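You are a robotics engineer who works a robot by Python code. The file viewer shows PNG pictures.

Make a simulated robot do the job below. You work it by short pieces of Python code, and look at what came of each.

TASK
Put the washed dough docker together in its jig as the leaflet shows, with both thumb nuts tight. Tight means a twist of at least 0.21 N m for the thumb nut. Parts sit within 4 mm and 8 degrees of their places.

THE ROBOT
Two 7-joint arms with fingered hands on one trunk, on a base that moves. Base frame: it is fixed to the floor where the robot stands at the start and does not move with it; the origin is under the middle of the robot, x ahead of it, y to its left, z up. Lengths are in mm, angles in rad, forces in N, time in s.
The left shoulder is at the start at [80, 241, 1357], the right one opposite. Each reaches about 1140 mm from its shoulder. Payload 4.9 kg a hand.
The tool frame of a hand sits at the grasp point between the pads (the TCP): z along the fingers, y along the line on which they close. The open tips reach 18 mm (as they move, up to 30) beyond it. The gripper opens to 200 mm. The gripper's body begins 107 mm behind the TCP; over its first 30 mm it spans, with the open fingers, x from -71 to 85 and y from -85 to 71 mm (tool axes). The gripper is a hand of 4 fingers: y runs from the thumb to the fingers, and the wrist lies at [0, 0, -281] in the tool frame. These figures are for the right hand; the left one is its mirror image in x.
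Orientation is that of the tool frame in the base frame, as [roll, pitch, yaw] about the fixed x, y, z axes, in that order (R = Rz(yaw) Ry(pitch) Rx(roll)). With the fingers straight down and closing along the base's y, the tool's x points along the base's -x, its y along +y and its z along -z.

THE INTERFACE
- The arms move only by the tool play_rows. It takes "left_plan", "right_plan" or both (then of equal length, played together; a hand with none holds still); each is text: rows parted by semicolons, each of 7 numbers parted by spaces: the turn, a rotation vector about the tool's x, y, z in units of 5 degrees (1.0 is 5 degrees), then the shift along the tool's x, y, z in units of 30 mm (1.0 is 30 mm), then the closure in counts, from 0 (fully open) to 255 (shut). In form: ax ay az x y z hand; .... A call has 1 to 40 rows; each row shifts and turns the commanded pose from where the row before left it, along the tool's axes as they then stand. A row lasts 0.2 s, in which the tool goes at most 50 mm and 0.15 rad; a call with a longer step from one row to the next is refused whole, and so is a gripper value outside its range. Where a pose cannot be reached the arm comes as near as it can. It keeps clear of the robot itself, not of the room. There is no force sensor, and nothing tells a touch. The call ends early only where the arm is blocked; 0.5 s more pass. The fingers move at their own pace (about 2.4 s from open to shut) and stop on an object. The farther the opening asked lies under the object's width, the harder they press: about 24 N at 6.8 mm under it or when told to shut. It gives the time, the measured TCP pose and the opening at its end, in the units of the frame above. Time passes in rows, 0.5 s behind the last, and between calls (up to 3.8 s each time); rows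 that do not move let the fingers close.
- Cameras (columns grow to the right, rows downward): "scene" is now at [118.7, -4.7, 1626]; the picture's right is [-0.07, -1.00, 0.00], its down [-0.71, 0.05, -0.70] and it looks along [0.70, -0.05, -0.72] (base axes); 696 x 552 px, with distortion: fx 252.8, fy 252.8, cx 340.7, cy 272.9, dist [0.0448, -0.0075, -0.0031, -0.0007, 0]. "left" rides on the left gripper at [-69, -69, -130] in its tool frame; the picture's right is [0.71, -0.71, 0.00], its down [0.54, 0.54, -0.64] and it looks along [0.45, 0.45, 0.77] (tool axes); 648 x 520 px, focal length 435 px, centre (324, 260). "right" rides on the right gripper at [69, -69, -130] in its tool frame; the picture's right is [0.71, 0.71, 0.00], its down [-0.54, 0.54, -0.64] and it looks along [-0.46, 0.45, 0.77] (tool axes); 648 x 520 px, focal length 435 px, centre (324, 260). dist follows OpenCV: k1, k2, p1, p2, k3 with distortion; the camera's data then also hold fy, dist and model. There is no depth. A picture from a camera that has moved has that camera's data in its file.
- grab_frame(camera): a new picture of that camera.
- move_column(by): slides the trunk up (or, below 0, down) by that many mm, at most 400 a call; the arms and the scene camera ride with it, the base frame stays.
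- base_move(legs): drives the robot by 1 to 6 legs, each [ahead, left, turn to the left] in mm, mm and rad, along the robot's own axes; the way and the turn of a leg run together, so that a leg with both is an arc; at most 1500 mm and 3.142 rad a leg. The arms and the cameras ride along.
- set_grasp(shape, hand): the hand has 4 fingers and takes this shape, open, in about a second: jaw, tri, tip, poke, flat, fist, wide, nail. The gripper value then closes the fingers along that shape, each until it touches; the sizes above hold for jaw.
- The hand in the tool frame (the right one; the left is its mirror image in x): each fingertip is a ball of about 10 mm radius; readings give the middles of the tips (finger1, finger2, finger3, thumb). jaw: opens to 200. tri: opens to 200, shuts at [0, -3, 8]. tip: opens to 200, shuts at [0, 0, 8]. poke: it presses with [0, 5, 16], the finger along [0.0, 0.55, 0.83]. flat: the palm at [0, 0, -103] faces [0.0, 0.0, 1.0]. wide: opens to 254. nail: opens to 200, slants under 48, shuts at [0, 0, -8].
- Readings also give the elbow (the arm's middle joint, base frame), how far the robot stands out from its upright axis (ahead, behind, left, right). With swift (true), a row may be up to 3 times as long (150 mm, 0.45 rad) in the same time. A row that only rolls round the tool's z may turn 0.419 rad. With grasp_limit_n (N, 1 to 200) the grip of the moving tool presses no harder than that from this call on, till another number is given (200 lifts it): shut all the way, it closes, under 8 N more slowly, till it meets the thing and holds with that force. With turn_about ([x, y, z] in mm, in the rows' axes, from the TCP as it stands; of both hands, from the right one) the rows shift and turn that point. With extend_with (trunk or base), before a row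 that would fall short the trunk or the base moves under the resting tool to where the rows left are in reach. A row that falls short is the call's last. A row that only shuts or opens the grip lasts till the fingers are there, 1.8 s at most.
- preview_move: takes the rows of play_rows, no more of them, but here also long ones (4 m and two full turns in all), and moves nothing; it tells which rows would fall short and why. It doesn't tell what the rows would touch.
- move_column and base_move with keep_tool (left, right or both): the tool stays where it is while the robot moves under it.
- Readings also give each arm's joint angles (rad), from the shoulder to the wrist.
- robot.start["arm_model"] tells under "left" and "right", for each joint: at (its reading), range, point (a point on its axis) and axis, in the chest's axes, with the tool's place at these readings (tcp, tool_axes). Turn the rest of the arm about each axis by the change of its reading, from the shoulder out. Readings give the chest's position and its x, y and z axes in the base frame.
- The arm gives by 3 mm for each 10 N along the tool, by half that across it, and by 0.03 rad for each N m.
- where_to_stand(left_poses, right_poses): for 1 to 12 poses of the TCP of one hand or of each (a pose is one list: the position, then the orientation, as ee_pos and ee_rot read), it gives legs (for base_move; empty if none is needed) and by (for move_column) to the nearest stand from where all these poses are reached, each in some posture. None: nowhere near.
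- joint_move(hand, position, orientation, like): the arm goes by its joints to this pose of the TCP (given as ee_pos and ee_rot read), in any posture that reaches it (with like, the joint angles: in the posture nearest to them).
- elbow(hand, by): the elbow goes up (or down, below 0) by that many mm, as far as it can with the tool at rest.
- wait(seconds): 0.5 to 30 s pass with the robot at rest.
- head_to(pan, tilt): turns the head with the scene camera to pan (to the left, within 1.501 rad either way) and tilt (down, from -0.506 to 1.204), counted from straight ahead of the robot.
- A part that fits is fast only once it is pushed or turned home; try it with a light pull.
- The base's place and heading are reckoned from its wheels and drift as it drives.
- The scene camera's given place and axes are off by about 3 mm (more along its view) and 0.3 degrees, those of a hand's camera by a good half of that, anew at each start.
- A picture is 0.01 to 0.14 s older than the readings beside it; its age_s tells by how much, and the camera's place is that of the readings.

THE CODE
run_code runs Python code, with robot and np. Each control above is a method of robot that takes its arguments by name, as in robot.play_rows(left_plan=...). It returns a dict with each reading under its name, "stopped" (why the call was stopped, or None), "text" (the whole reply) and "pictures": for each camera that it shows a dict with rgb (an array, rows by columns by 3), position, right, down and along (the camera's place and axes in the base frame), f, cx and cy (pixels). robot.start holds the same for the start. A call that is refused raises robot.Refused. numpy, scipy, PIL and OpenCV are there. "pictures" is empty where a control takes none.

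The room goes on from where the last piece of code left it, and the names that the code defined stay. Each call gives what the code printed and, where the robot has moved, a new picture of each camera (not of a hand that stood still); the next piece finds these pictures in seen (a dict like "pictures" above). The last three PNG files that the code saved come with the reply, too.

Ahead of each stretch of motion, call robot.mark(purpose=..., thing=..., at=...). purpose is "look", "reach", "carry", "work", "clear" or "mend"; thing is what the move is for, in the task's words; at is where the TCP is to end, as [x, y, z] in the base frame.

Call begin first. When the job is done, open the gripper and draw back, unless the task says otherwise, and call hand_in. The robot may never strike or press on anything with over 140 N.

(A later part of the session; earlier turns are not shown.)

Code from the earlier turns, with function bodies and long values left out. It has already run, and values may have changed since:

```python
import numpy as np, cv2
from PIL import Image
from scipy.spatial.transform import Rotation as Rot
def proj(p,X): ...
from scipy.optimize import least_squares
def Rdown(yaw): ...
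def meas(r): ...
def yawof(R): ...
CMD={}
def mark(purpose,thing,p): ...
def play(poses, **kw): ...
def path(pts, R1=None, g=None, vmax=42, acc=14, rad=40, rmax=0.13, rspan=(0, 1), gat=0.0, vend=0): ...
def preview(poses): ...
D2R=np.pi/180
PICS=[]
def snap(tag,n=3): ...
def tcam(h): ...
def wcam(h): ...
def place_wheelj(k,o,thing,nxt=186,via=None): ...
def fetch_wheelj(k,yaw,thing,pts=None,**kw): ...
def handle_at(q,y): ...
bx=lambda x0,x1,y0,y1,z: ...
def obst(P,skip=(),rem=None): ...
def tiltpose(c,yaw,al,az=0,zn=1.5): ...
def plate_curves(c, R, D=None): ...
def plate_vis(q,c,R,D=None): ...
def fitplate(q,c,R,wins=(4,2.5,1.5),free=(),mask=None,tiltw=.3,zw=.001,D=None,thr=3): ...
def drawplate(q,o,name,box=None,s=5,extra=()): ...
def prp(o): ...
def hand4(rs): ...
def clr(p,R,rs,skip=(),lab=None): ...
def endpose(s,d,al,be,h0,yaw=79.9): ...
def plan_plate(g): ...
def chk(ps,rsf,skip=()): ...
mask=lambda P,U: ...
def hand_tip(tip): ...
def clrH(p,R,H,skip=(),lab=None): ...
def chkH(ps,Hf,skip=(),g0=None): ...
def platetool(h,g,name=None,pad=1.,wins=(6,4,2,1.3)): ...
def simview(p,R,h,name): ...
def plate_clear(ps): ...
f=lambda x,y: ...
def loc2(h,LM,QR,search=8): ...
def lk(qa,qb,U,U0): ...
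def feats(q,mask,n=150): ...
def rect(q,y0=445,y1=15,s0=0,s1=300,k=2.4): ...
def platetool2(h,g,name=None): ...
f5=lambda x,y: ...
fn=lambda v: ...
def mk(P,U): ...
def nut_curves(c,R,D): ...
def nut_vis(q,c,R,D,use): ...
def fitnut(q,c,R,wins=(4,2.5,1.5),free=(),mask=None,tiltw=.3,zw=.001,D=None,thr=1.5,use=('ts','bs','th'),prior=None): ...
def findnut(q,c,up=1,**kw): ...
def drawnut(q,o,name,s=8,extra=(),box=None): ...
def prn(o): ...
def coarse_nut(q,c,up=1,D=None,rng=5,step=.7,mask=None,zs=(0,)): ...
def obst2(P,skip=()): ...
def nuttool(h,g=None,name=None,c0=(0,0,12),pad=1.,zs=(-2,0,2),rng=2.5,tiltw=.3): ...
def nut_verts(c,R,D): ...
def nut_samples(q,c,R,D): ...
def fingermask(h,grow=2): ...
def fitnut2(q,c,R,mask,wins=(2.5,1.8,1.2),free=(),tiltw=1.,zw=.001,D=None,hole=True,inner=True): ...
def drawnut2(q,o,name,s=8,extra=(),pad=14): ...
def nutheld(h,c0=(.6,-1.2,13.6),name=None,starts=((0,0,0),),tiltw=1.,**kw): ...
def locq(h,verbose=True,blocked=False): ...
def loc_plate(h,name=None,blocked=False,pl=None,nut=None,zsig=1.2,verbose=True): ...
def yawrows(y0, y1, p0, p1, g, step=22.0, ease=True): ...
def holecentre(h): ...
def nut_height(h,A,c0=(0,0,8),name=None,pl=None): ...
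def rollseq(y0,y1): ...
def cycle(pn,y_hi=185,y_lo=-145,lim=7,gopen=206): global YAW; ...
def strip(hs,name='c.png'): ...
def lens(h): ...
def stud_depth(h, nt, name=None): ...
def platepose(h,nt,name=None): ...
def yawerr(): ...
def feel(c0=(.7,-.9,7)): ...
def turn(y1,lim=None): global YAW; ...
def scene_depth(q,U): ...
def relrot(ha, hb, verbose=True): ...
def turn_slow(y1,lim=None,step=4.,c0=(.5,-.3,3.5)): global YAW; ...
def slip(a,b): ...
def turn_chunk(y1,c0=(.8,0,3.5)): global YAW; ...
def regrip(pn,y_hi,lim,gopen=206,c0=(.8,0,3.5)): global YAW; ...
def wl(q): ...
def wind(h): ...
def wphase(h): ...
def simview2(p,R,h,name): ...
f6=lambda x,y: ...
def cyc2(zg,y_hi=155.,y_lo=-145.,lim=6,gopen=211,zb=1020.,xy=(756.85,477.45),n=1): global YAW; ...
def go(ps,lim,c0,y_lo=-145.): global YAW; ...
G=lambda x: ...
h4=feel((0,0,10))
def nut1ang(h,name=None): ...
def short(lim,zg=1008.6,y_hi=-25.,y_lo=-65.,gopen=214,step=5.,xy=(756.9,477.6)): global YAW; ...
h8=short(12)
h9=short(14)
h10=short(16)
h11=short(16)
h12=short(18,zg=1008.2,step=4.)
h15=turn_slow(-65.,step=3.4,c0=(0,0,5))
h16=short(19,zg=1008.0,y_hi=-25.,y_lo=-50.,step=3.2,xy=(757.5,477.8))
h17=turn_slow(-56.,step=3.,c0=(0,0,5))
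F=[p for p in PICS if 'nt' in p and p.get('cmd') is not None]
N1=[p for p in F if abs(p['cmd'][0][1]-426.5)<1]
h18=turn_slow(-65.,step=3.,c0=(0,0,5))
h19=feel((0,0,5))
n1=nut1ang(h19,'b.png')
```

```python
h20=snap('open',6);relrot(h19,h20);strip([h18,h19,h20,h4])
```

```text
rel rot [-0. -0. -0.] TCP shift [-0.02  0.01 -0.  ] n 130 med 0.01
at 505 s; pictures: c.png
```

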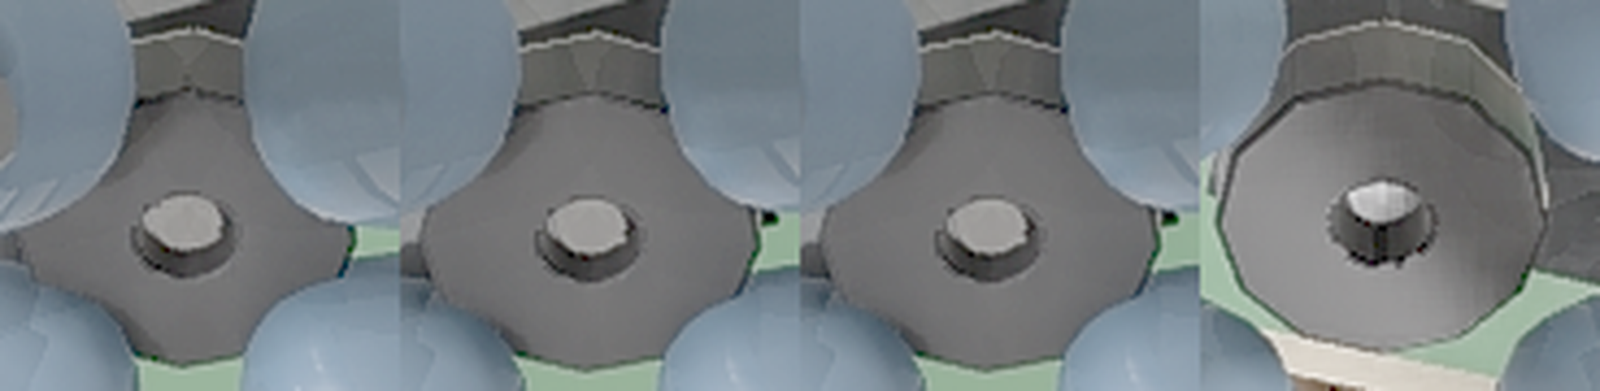

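```python
p0=CMD['p'].copy();pn=np.array([756.6,425.7,1008.0])
ps=[(p0,CMD['R'],204)]
W=[((757.4,477.7,1012),-62),((757.3,477.2,1019),-57),((757.2,473,1026),-52),((757,462,1029),-47),((756.8,444,1029),-42),((756.7,431,1027),-38),((756.6,426.2,1022),-34),((756.6,425.7,1016),-31),((756.6,425.7,1011),-28),((756.6,425.7,1008),-27)]
ps+=[(np.array(p,float),Rdown(y*D2R),204 if i<6 else 208) for i,(p,y) in enumerate(W)]
def clr_nuts(p,R,r_):
    H=hand4((r_,)*4);X=np.array(p)+H[:,:3]@R.T;o=[]
    for c in((757.1,478.2),(757.2,425.9)):
        d=np.hypot(np.maximum(np.hypot(X[:,0]-c[0],X[:,1]-c[1])-15,0),np.maximum(X[:,2]-1001.7,0))-H[:,3];o.append(round(float(d.min()),1))
    return o
for p,R,g in ps:print(p,g,clr_nuts(p+[.5,.4,-1.6],R,10+100*(1-g/255)))
print(preview(ps).split('\n')[0])
```

```text
[ 757.5  477.8 1008. ] 204 [3.2, -0.8]
[ 757.4  477.7 1012. ] 204 [3.4, 2.4]
[ 757.3  477.2 1019. ] 204 [5.1, 7.2]
[ 757.2  473.  1026. ] 204 [7.3, 10.3]
[ 757.  462. 1029.] 204 [7.7, 9.5]
[ 756.8  444.  1029. ] 204 [8.6, 7.5]
[ 756.7  431.  1027. ] 204 [10.5, 8.1]
[ 756.6  426.2 1022. ] 208 [9.3, 5.8]
[ 756.6  425.7 1016. ] 208 [5.6, 3.1]
[ 756.6  425.7 1011. ] 208 [2.0, 2.2]
[ 756.6  425.7 1008. ] 208 [0.2, 2.3]
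every row is in reach
at 505 s; pictures: scene
```

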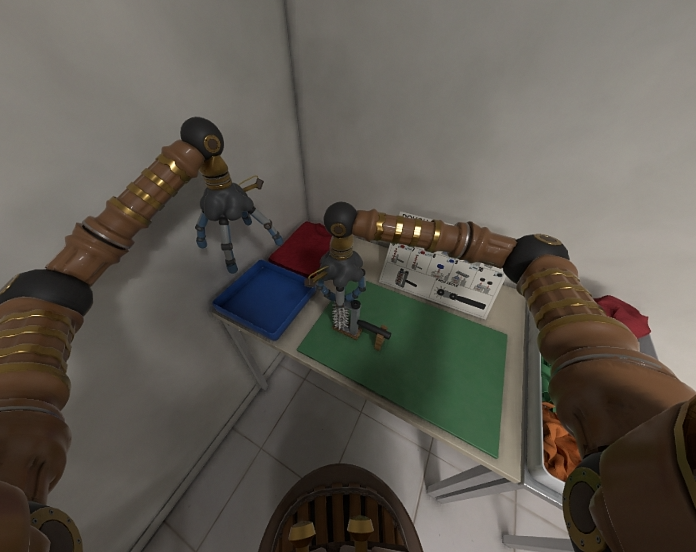

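```python
ys=[-62,-58,-53,-48,-43,-39,-36,-33,-31,-30]
ps=[(p0,CMD['R'],205)]+[(np.array(p,float),Rdown(y*D2R),205) for (p,_),y in zip(W,ys)]
mark('reach','first thumb nut',pn)
r=play(ps);YAW=-30.
h21=feel((0,0,5));print('wphase',wphase(h21),h21['tips'].tolist());stud_depth(h21,h21['nt'])
Image.fromarray(G(h21)[60:360,150:490]).resize((1360,1200),Image.LANCZOS).save('a.png')
```

```text
t 508.2 stop None pos [ 757.7  425.5 1006.3] err [ 1.1 -0.2 -1.7] yaw -30.1 roterr [-0.14 -0.05 -0.08] gap 38.8
nut in tool c [0.53 1.34 5.31] phase 22.6 n [ 1.6 -0.8] N 125/155 sd 0.24
   yaw -30.0 lag [-0.08, -0.03] tips [[0.4, 28.9, 7.8], [-0.1, -29.0, 8.8]] q7 0.852
wphase 7.4 [[29.6, 0.1, 7.8], [0.4, 28.9, 7.8], [-28.0, 0.2, 8.3], [-0.1, -29.0, 8.8]]
stud edge 0.85 bore far edge 4.55 -> depth 3.14
at 508 s; pictures: scene, right, a.png
```

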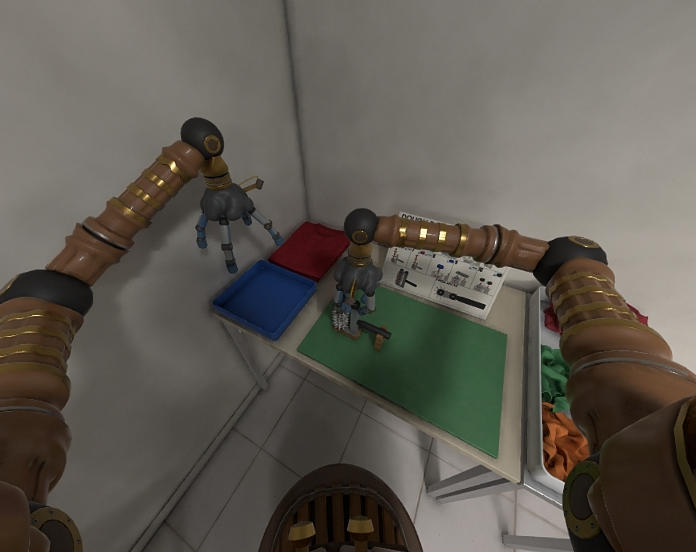

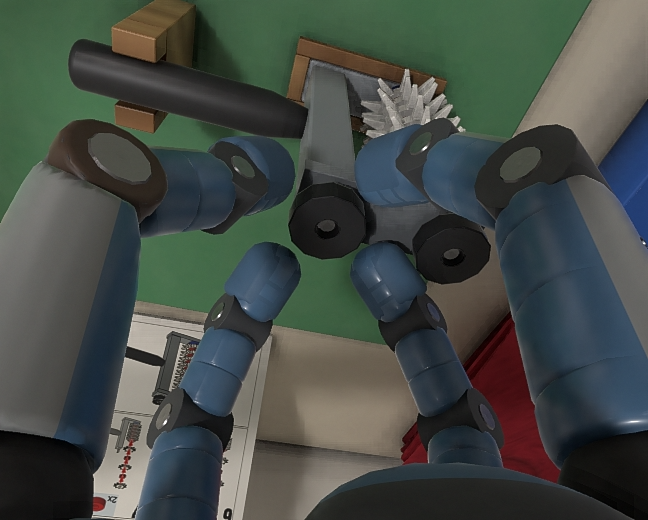

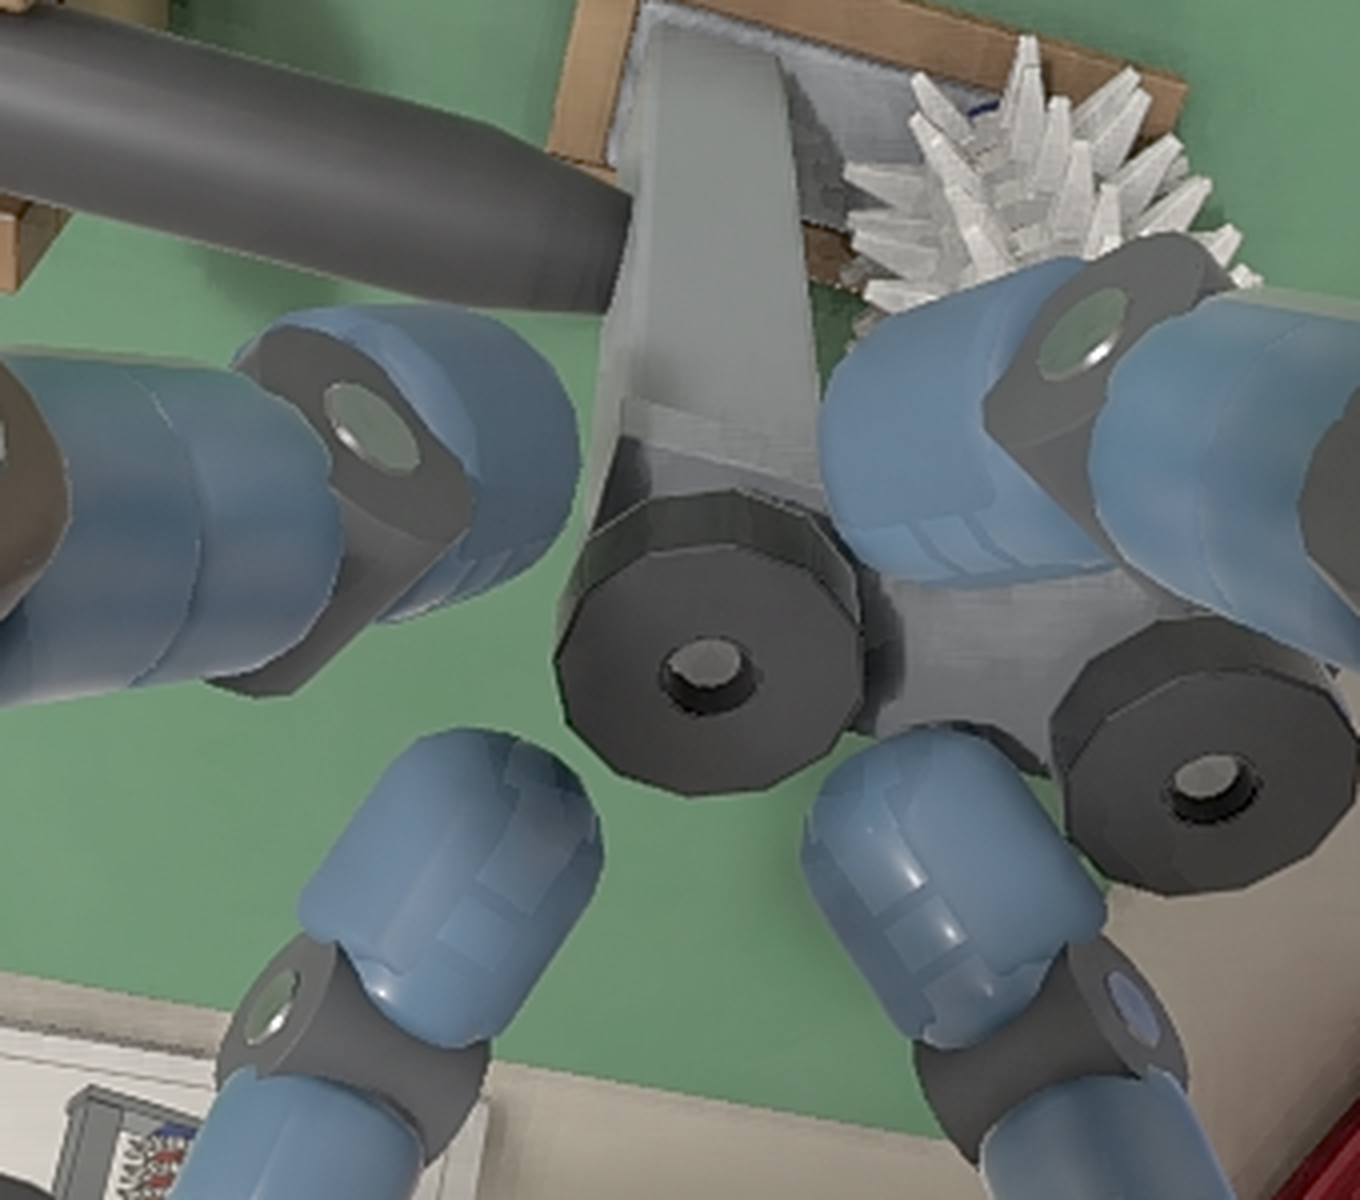

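```python
d=CMD['R']@np.array([.5,1.1,0]);pn=CMD['p']+d;print(pn)
mark('work','first thumb nut',pn)
ps=[(pn,CMD['R'],255),(pn,CMD['R'],255)]+[(pn,Rdown(y*D2R),255) for y in np.linspace(-30,-48,7)[1:]]
r=play(ps,grasp_limit_n=19);YAW=-48.
h22=feel((0,0,5));print('wphase',wphase(h22),'wind',wind(h22),h22['tips'].tolist());stud_depth(h22,h22['nt']);strip([h21,h22])
```

```text
[ 756.72  426.9  1008.  ]
t 510.3 stop None pos [ 756.8  426.3 1005.5] err [ 0.1 -0.6 -2.5] yaw -47.6 roterr [-0.14  0.07  0.39] gap 25.6
nut in tool c [ 5.39 -5.47 -6.06] phase 22.4 n [-14.5   0.9] N 26/34 sd 0.24
   yaw -48.0 lag [0.39, 0.48] tips [[3.2, 22.3, 7.4], [0.4, -20.6, 7.6]] q7 1.155
wphase 19.6 wind [ 3.6  3.2  2.6 -0.4] [[19.8, -3.6, 7.4], [3.2, 22.3, 7.4], [-22.0, 2.6, 6.3], [0.4, -20.6, 7.6]]
stud edge 2.40 bore far edge 3.05 -> depth 1.01
at 510 s; pictures: scene, right, c.png
```

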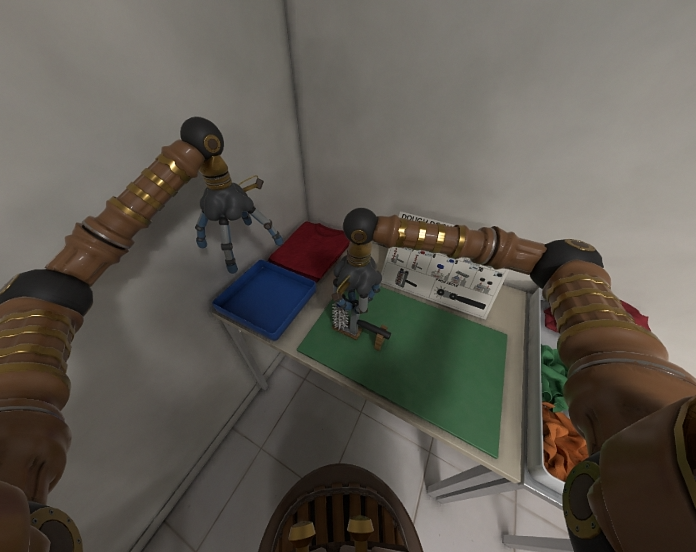

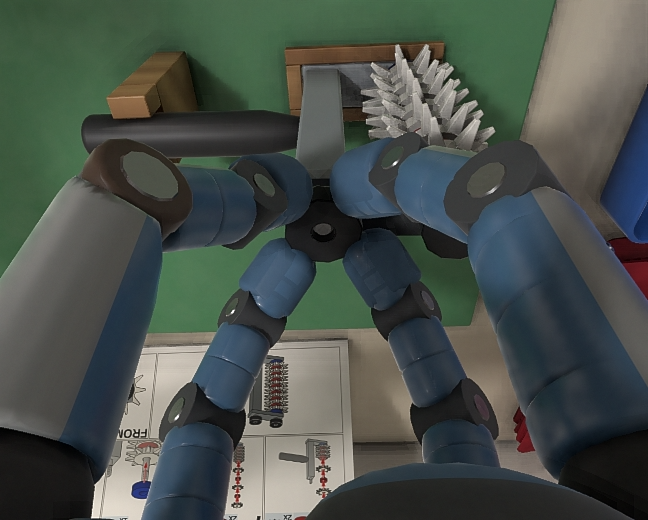

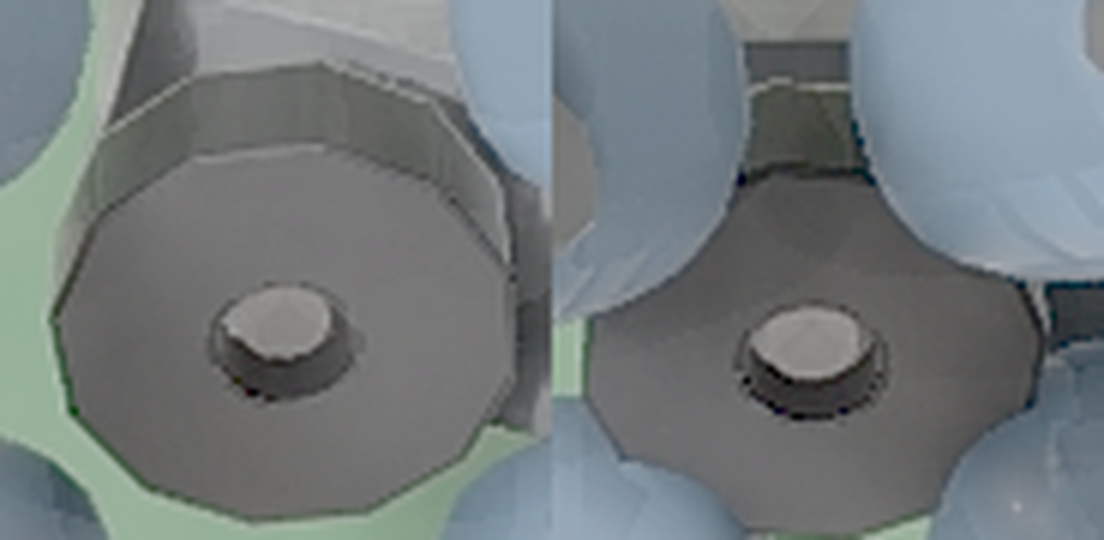

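```python
h22['nt']=nutheld(h22,(0,0,2.5),'b.png',starts=((0,0,0),(-.7,.7,0),(0,0,1)),tiltw=4.,zw=.3);print('wphase',wphase(h22));stud_depth(h22,h22['nt'])
```

```text
nut in tool c [-1.56  1.07  4.48] phase 4.1 n [-0.1 -0.1] N 48/60 sd 0.22
wphase 7.9
stud edge 0.75 bore far edge 4.15 -> depth 3.22
at 510 s; pictures: b.png
```

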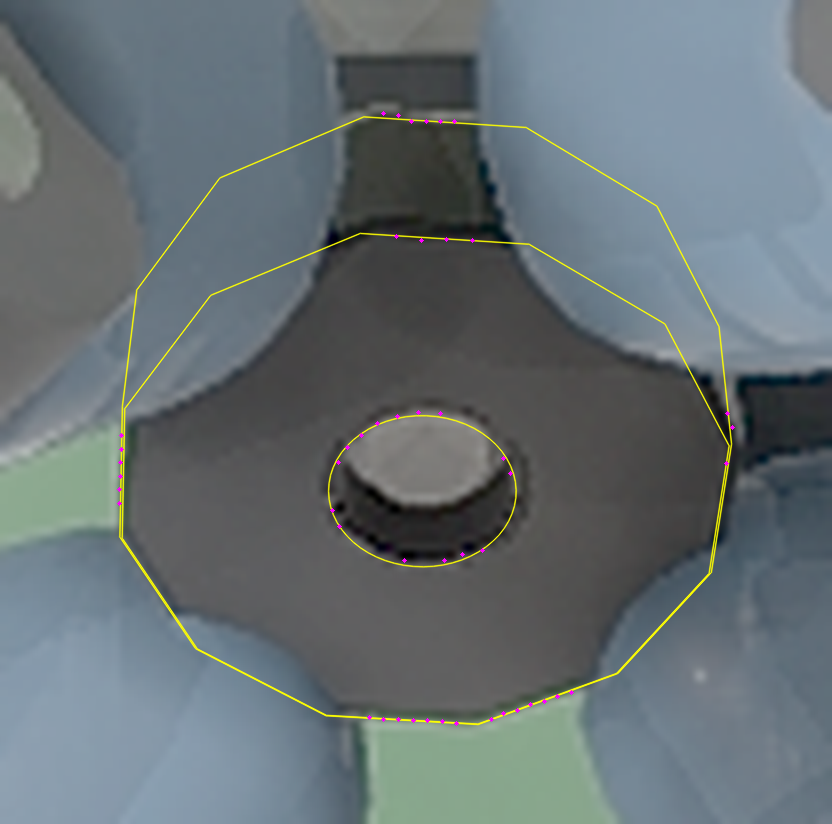

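```python
h23=turn_slow(-58.,step=3.4,c0=(-.5,.3,3.5));h23['nt']=nutheld(h23,(0,0,3.5),starts=((0,0,0),(-.7,.7,0),(0,0,1.5)),tiltw=4.,zw=.3)
print('wphase',wphase(h23),'wind',wind(h23),h23['tips'].tolist());strip([h21,h22,h23])
```

```text
t 511.3 stop None pos [ 756.9  426.4 1005.4] err [ 0.2 -0.5 -2.6] yaw -57.2 roterr [-0.18 -0.15  0.82] gap 25.4
nut in tool c [-0.88  0.05  2.6 ] phase 26.6 n [-1.4 -1.9] N 49/55 sd 0.22
   yaw -58.0 lag [0.82, 0.72] tips [[2.4, 21.5, 7.2], [0.4, -20.6, 7.6]] q7 1.321
nut in tool c [-0.95  0.21  2.85] phase 26.7 n [-0.4 -1.4] N 49/56 sd 0.23
wphase 5.3 wind [-0.7  2.4 -1.7 -0.4] [[18.8, 0.7, 7.1], [2.4, 21.5, 7.2], [-21.8, -1.7, 7.4], [0.4, -20.6, 7.6]]
at 511 s; pictures: scene, right, c.png
```

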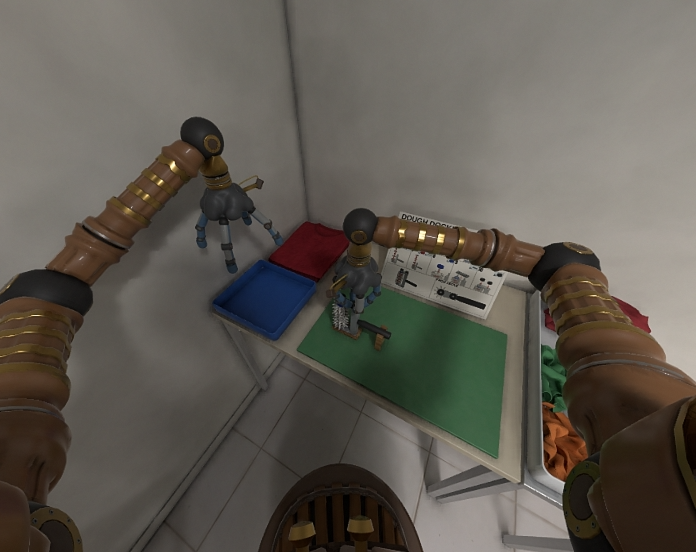

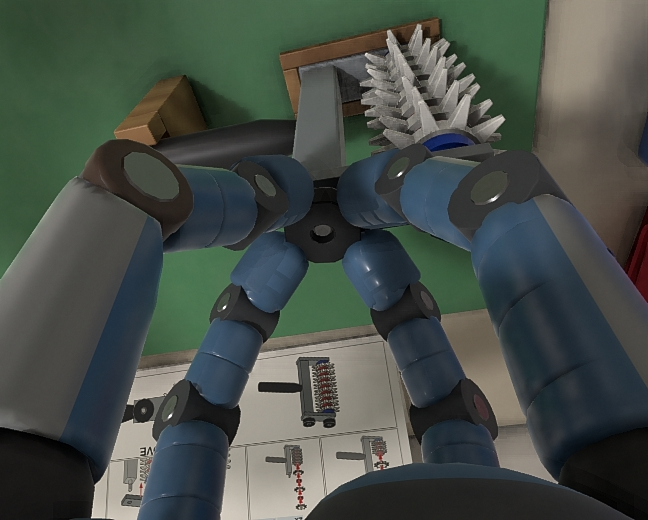

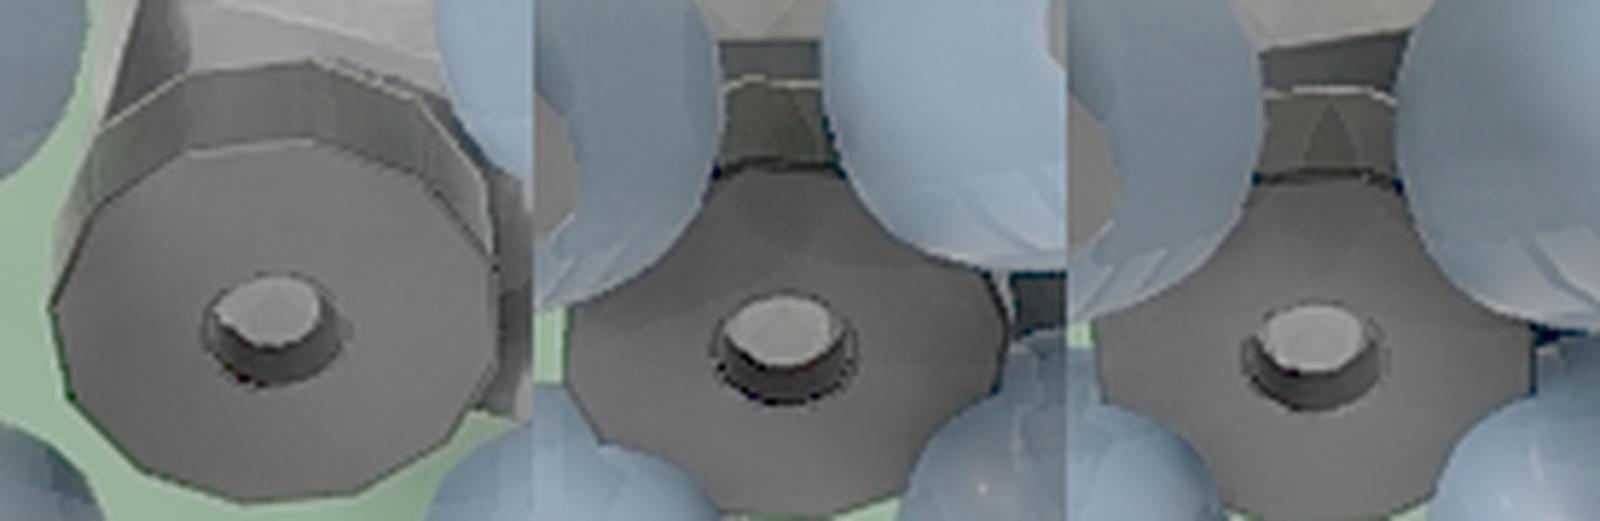

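```python
p0=CMD['p'].copy();pn=np.array([757.1,477.9,1008.0])
W=[((756.7,426.9,1012),-56),((756.7,427.2,1019),-53),((756.8,431,1026),-50),((756.9,442,1029),-46),((757,460,1029),-42),((757.1,473,1027),-38),((757.1,477.4,1022),-34),((757.1,477.9,1016),-32),((757.1,477.9,1011),-30.5),((757.1,477.9,1008),-30)]
ps=[(p0,CMD['R'],205)]+[(np.array(p,float),Rdown(y*D2R),205) for p,y in W]
print([clr_nuts(p+[.5,.2,-1.6],R,10+100*(1-g/255)) for p,R,g in ps]);print(preview(ps).split('\n')[0])
mark('reach','second thumb nut',pn)
r=play(ps);YAW=-30.
h24=feel((0,0,5));print('wphase',wphase(h24),h24['tips'].tolist());stud_depth(h24,h24['nt']);n1=nut1ang(h24)
```

```text
[[1.9, 2.6], [4.3, 2.6], [8.0, 4.5], [10.5, 7.3], [9.3, 7.8], [7.6, 8.5], [8.3, 10.6], [6.5, 8.7], [3.9, 5.5], [3.1, 2.8], [3.1, 1.3]]
every row is in reach
t 514.8 stop None pos [ 757.8  478.6 1006.2] err [ 0.7  0.7 -1.8] yaw -30.3 roterr [-0.03  0.02 -0.25] gap 39.7
nut in tool c [ 2.4  -1.4   3.23] phase 21.0 n [-0.2  0.4] N 121/154 sd 0.21
   yaw -30.0 lag [-0.25, -0.19] tips [[-0.1, 28.9, 8.0], [-0.1, -29.7, 8.1]] q7 0.85
wphase 9.0 [[29.1, 0.4, 7.3], [-0.1, 28.9, 8.0], [-28.8, -0.1, 8.2], [-0.1, -29.7, 8.1]]
stud edge 1.10 bore far edge 4.35 -> depth 2.85

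Python died in this piece (out of memory, or a crash in a library). The names are as they were before it; the robot is as its last call left it.
at 515 s; pictures: scene, right
```

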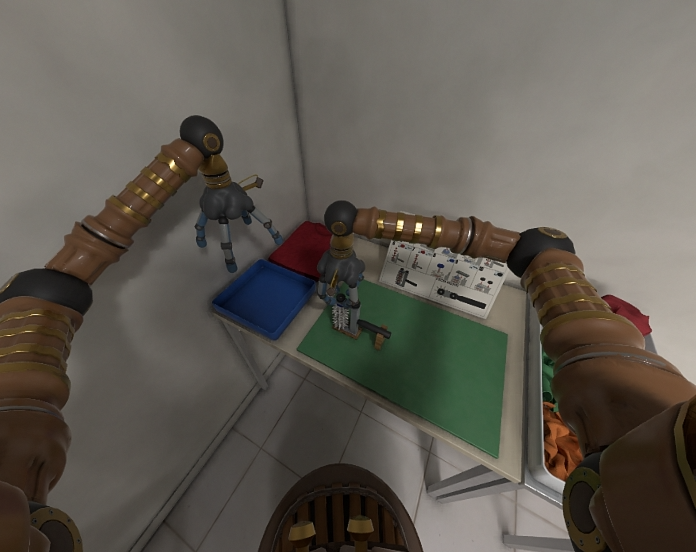

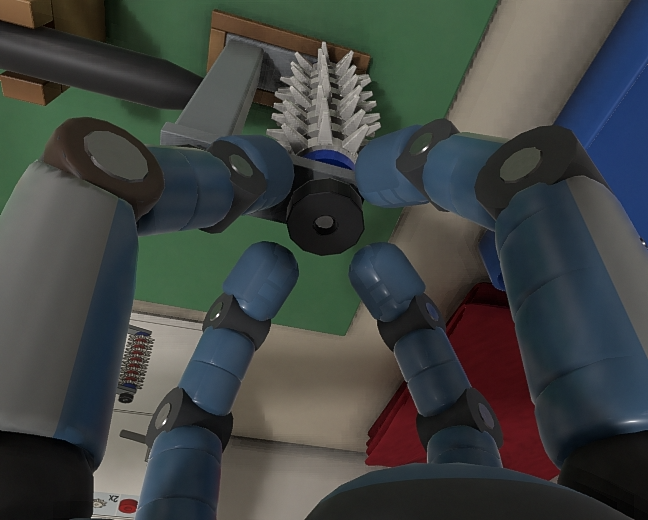

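```python
r=robot.grab_frame(camera='right');print([k for k in r if k.startswith('right')])
CMD.update(p=np.array([757.1,477.9,1008.0]),R=Rdown(-30*D2R),g=205);YAW=-30.
if 'right_ee_pos' in r:
    CMD['r']={k:v for k,v in r.items() if k!='pictures'};m,Rm=meas(r);print(m,np.degrees(yawof(Rm)),r['right_finger_gap'])
    h24=snap('feel',6);h24['nt']=nutheld(h24,(1.5,-.5,4.8),starts=((0,0,0),),tiltw=4.,zw=.5);print(wphase(h24),CMD['R']@h24['nt']['c'])
else: print(r['text'])
```

```text
[]
taken
at 515 s; pictures: none, as the robot has not moved
```

```python
pn=np.array([756.5,478.1,1008.0])
mark('work','second thumb nut',pn)
ps=[(pn,CMD['R'],255),(pn,CMD['R'],255)]+[(pn,Rdown(y*D2R),255) for y in np.linspace(-30,-58,10)[1:]]
r=play(ps,grasp_limit_n=19);YAW=-58.
h25=snap('feel',6);print('lag',yawerr(),'wind',wind(h25),h25['tips'].tolist())
```

```text
t 517.9 stop None pos [ 757.3  477.8 1006.1] err [ 0.8 -0.3 -1.9] yaw -57.3 roterr [-0.35  0.23  0.7 ] gap 24.0
lag [0.7, 0.83] wind [ 0.7 -1.2  2.2 -0.3] [[20.6, -0.7, 8.3], [-1.2, 19.9, 7.2], [-21.1, 2.2, 8.2], [0.3, -22.5, 8.3]]
at 518 s; pictures: scene, right
```

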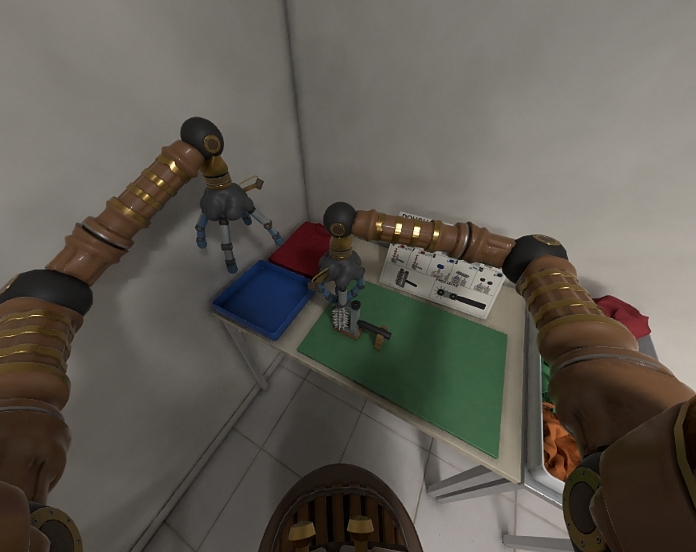

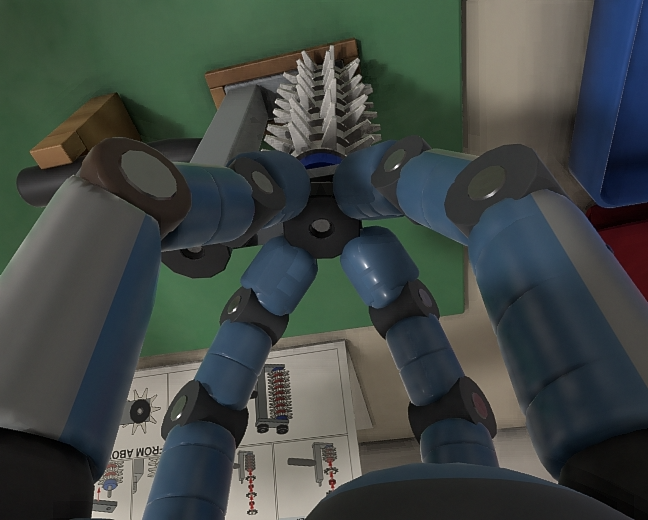

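```python
h25['nt']=nutheld(h25,(0,0,4.5),starts=((0,0,0),(-.7,.7,0)),tiltw=4.,zw=.5);print('wphase',wphase(h25));stud_depth(h25,h25['nt']);strip([h18,h19,h25])
```

```text
nut in tool c [-1.05 -0.37  5.11] phase 28.3 n [-0.  -1.4] N 48/62 sd 0.20
wphase 3.7
stud edge 1.10 bore far edge 4.10 -> depth 2.79
at 518 s; pictures: c.png
```

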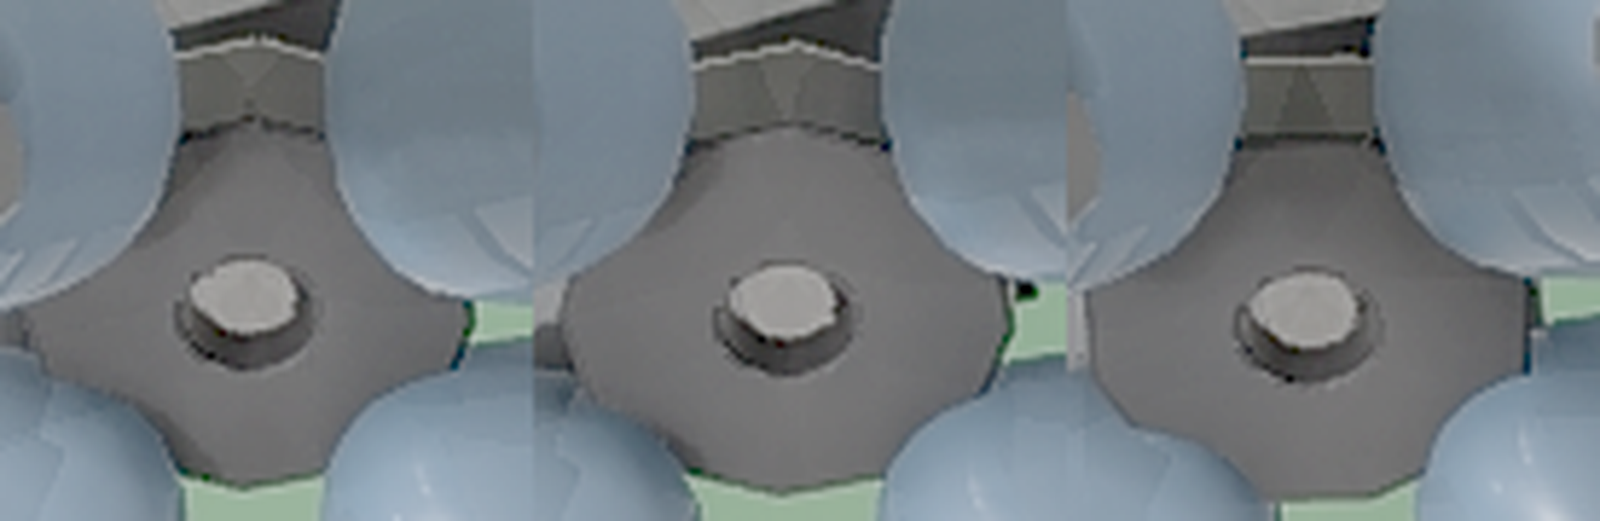

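```python
p0=CMD['p'].copy();pe=np.array([630,440,1095.])
sav=dict(CMD)
pre=[(p0,CMD['R'],205),(p0+[0,0,4],Rdown(-57*D2R),205),(p0+[0,0,12],Rdown(-55*D2R),205),(p0+[0,0,24],Rdown(-53*D2R),205)]
CMD.update(p=pre[-1][0],R=pre[-1][1],g=205)
rest=path([p0+[0,0,75],pe],R1=Rdown(-45*D2R),g=0,vmax=30,acc=16,rad=40,gat=0.1)
CMD.update(sav)
ps=pre+rest+[(pe,Rdown(-45*D2R),0)]
print(len(ps),preview(ps).split('\n')[0])
print([min(clr_nuts(p+[.5,.2,-1.6],R,r_)[k] for k in(0,1) for r_ in((29.6,) if g else (30,50,70,90,110))) for p,R,g in ps])
print([clr(p,R,(110,)*4) for p,R,g in ps[-4:]])
```

```text
13 every row is in reach
[2.8, 3.5, 5.9, 14.3, 22.8, 45.1, 60.3, 64.9, 68.7, 74.8, 81.9, 85.5, 85.5]
[(82.3, 'nut1'), (91.7, 'nut1'), (95.9, 'axle'), (95.9, 'axle')]
at 518 s; pictures: scene
```

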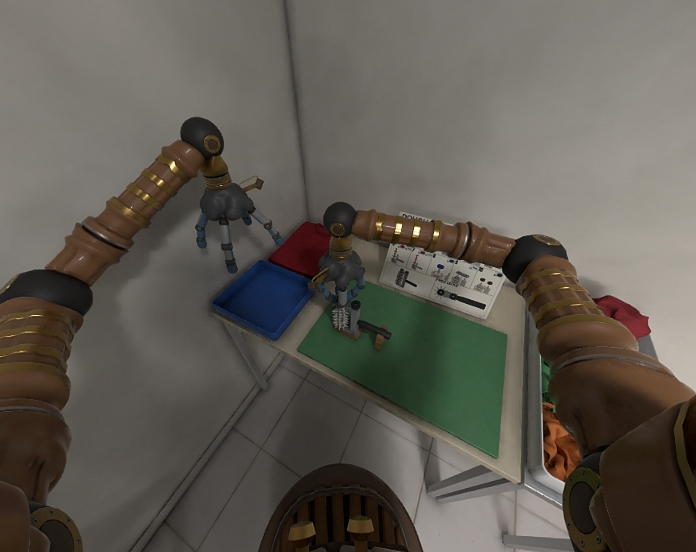

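```python
mark('clear','dough docker',pe)
r=play(ps[:-1]+[(pe,Rdown(-45*D2R),0)]);YAW=-45.
hf=snap('final',8);print(hf['tips'].tolist())
Image.fromarray(G(hf)).resize((1296,1040),Image.LANCZOS).save('a.png')
Image.fromarray(G(hf)[130:360,150:430]).resize((1400,1150),Image.LANCZOS).save('b.png')
```

```text
t 521.7 stop None pos [ 631.3  440.3 1093.9] err [ 1.3  0.3 -1.1] yaw -45.0 roterr [-0.27  0.02 -0.04] gap 197.7
[[108.9, -0.1, 8.0], [0.4, 110.4, 8.4], [-109.0, -0.8, 8.4], [-0.2, -110.2, 8.9]]
at 522 s; pictures: scene, right, a.png, b.png
```

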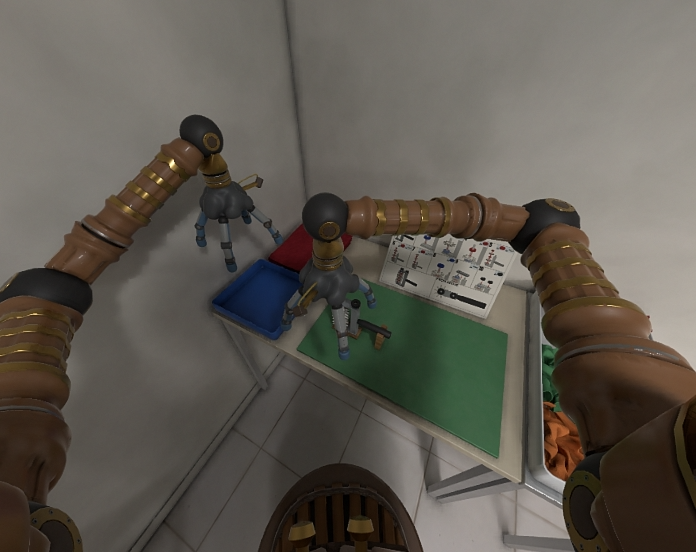

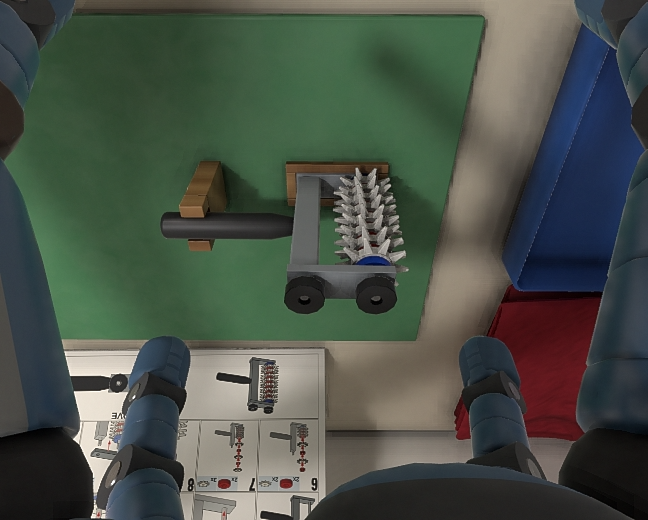

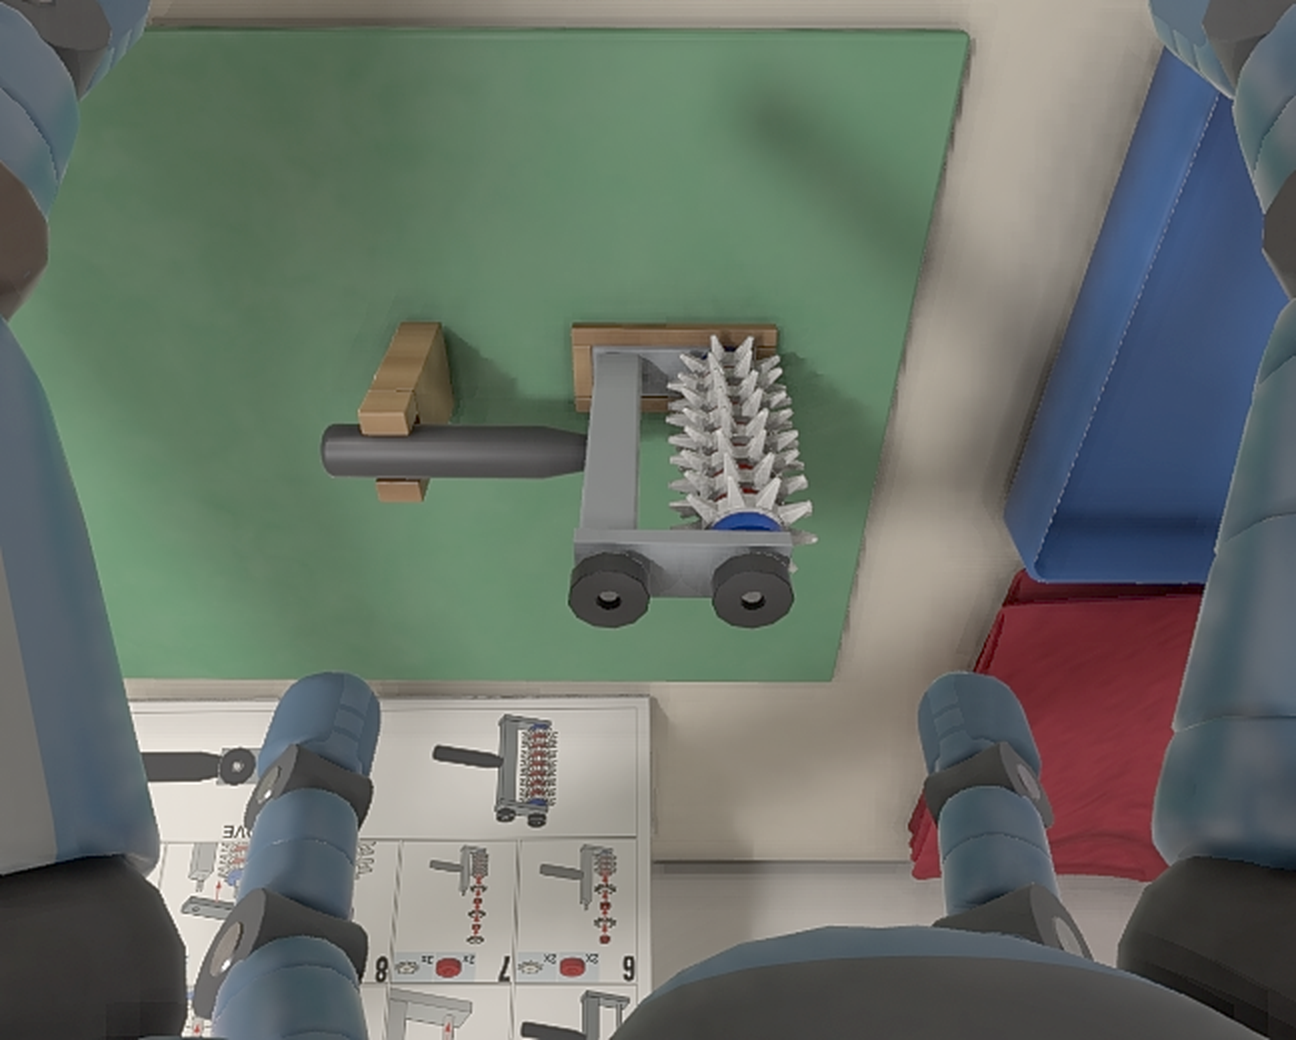

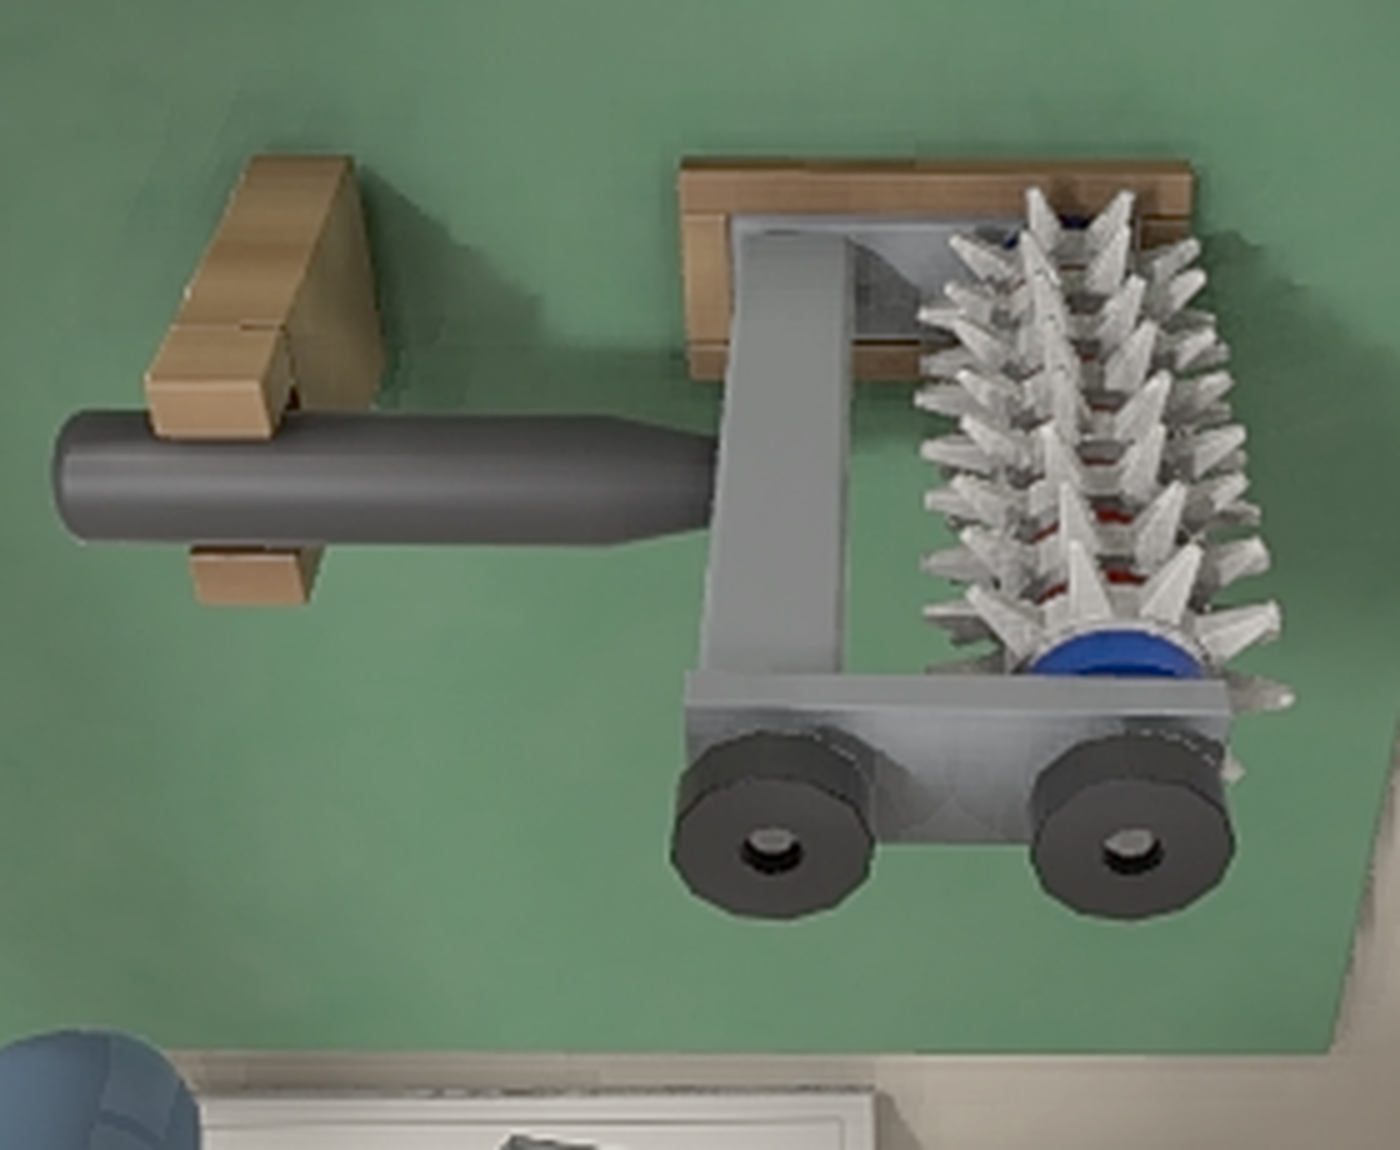

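```python
q=wcam(hf)
def onz(u,z):
    s=least_squares(lambda v:(proj(q,np.array([[v[0],v[1],z]]))[0]-u),[757,450.]);return s.x
for nm,u in(('nut1',(150+772/5-.5,130+851/5-.5)),('nut2',(150+1133/5-.5,130+851/5-.5))):
    print(nm,onz(np.array(u),1001.5).round(1))
# jig corners and frame's foot, to see that it is still in its pocket
for nm,u,z in(('jig near-left',(682,168),841),('jig near-right',(1192,172),841)):
    print(nm,onz(np.array([150+u[0]/5-.5,130+u[1]/5-.5]),z).round(1))
sc=robot.grab_frame(camera='left')['pictures']['left']['rgb'];Image.fromarray(np.clip(255*(sc/255.)**(1/1.6),0,255).astype(np.uint8)).resize((1296,1040),Image.LANCZOS).save('a.png')
```

```text
nut1 [29204.3  -434. ]
nut2 [509.4 444.5]
jig near-left [446843.  -64051.5]
jig near-right [2085.9  300.1]
at 522 s; pictures: a.png
```

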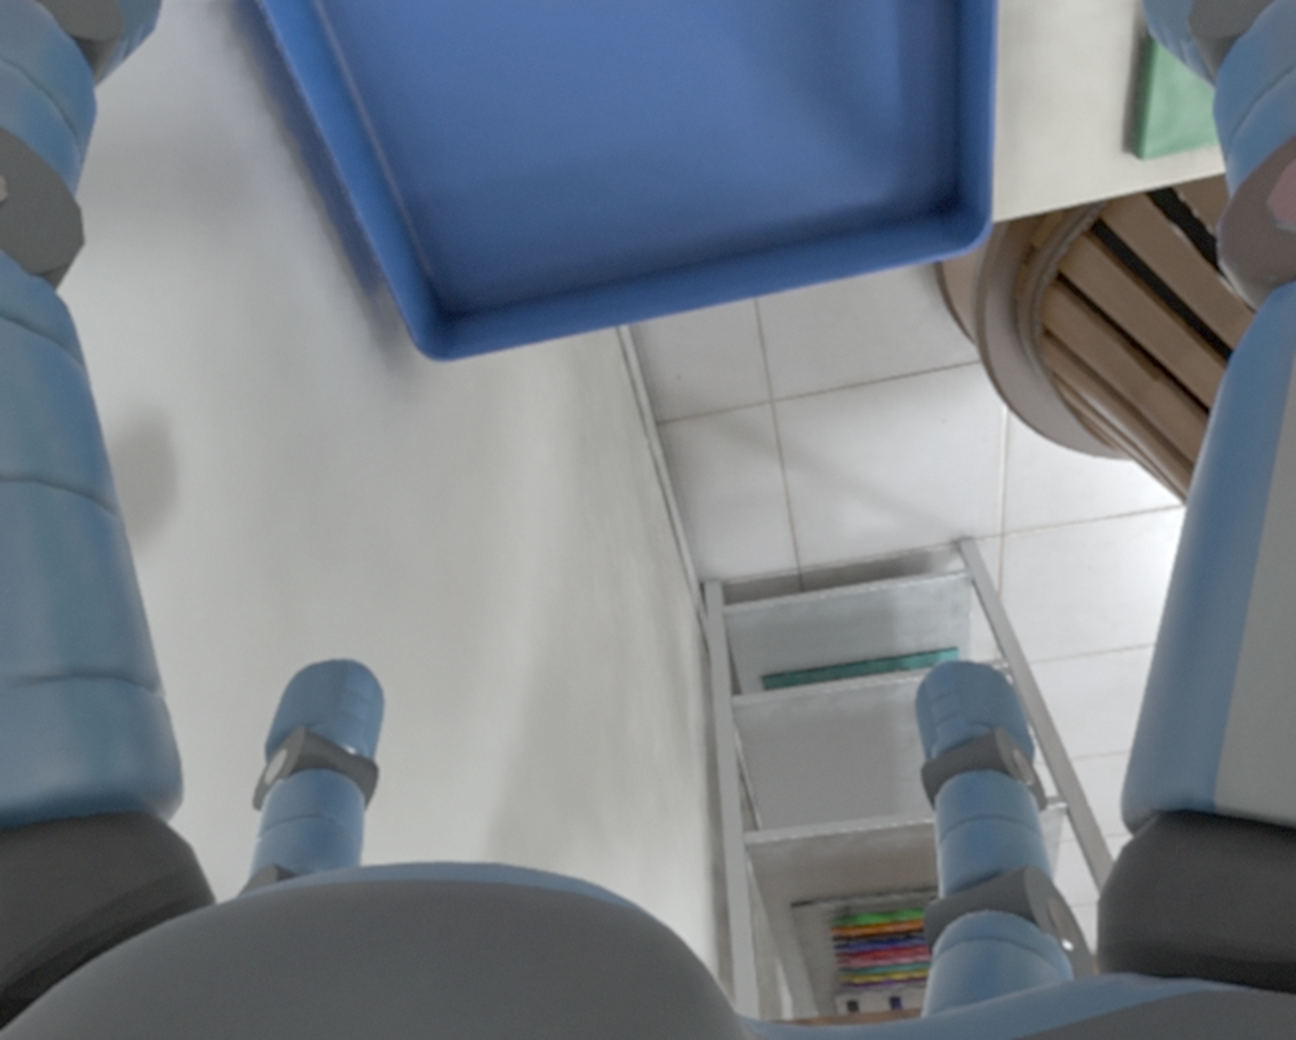

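```python
def onz(u,z):
    d=q['along']+q['right']*(u[0]-q['cx'])/q['f']+q['down']*(u[1]-q['cy'])/q['f'];return q['position']+d*(z-q['position'][2])/d[2]
for nm,u,X in(('nut1',(150+772/5-.5,130+851/5-.5),(757.2,425.9,1001.5)),('nut2',(150+1133/5-.5,130+851/5-.5),(757.1,478.2,1001.5))):
    print(nm,onz(u,1001.5).round(1),'expected',X,'px',np.round(u,1),np.round(proj(q,np.array([X,X]))[0],1))
```

```text
nut1 [ 758.   425.6 1001.5] expected (757.2, 425.9, 1001.5) px [303.9 299.7] [304.3 298.9]
nut2 [ 757.6  477.9 1001.5] expected (757.1, 478.2, 1001.5) px [376.1 299.7] [376.6 299.2]
at 522 s; pictures: none, as the robot has not moved
```

Request:
hand_in()

```text
Handed in.
```

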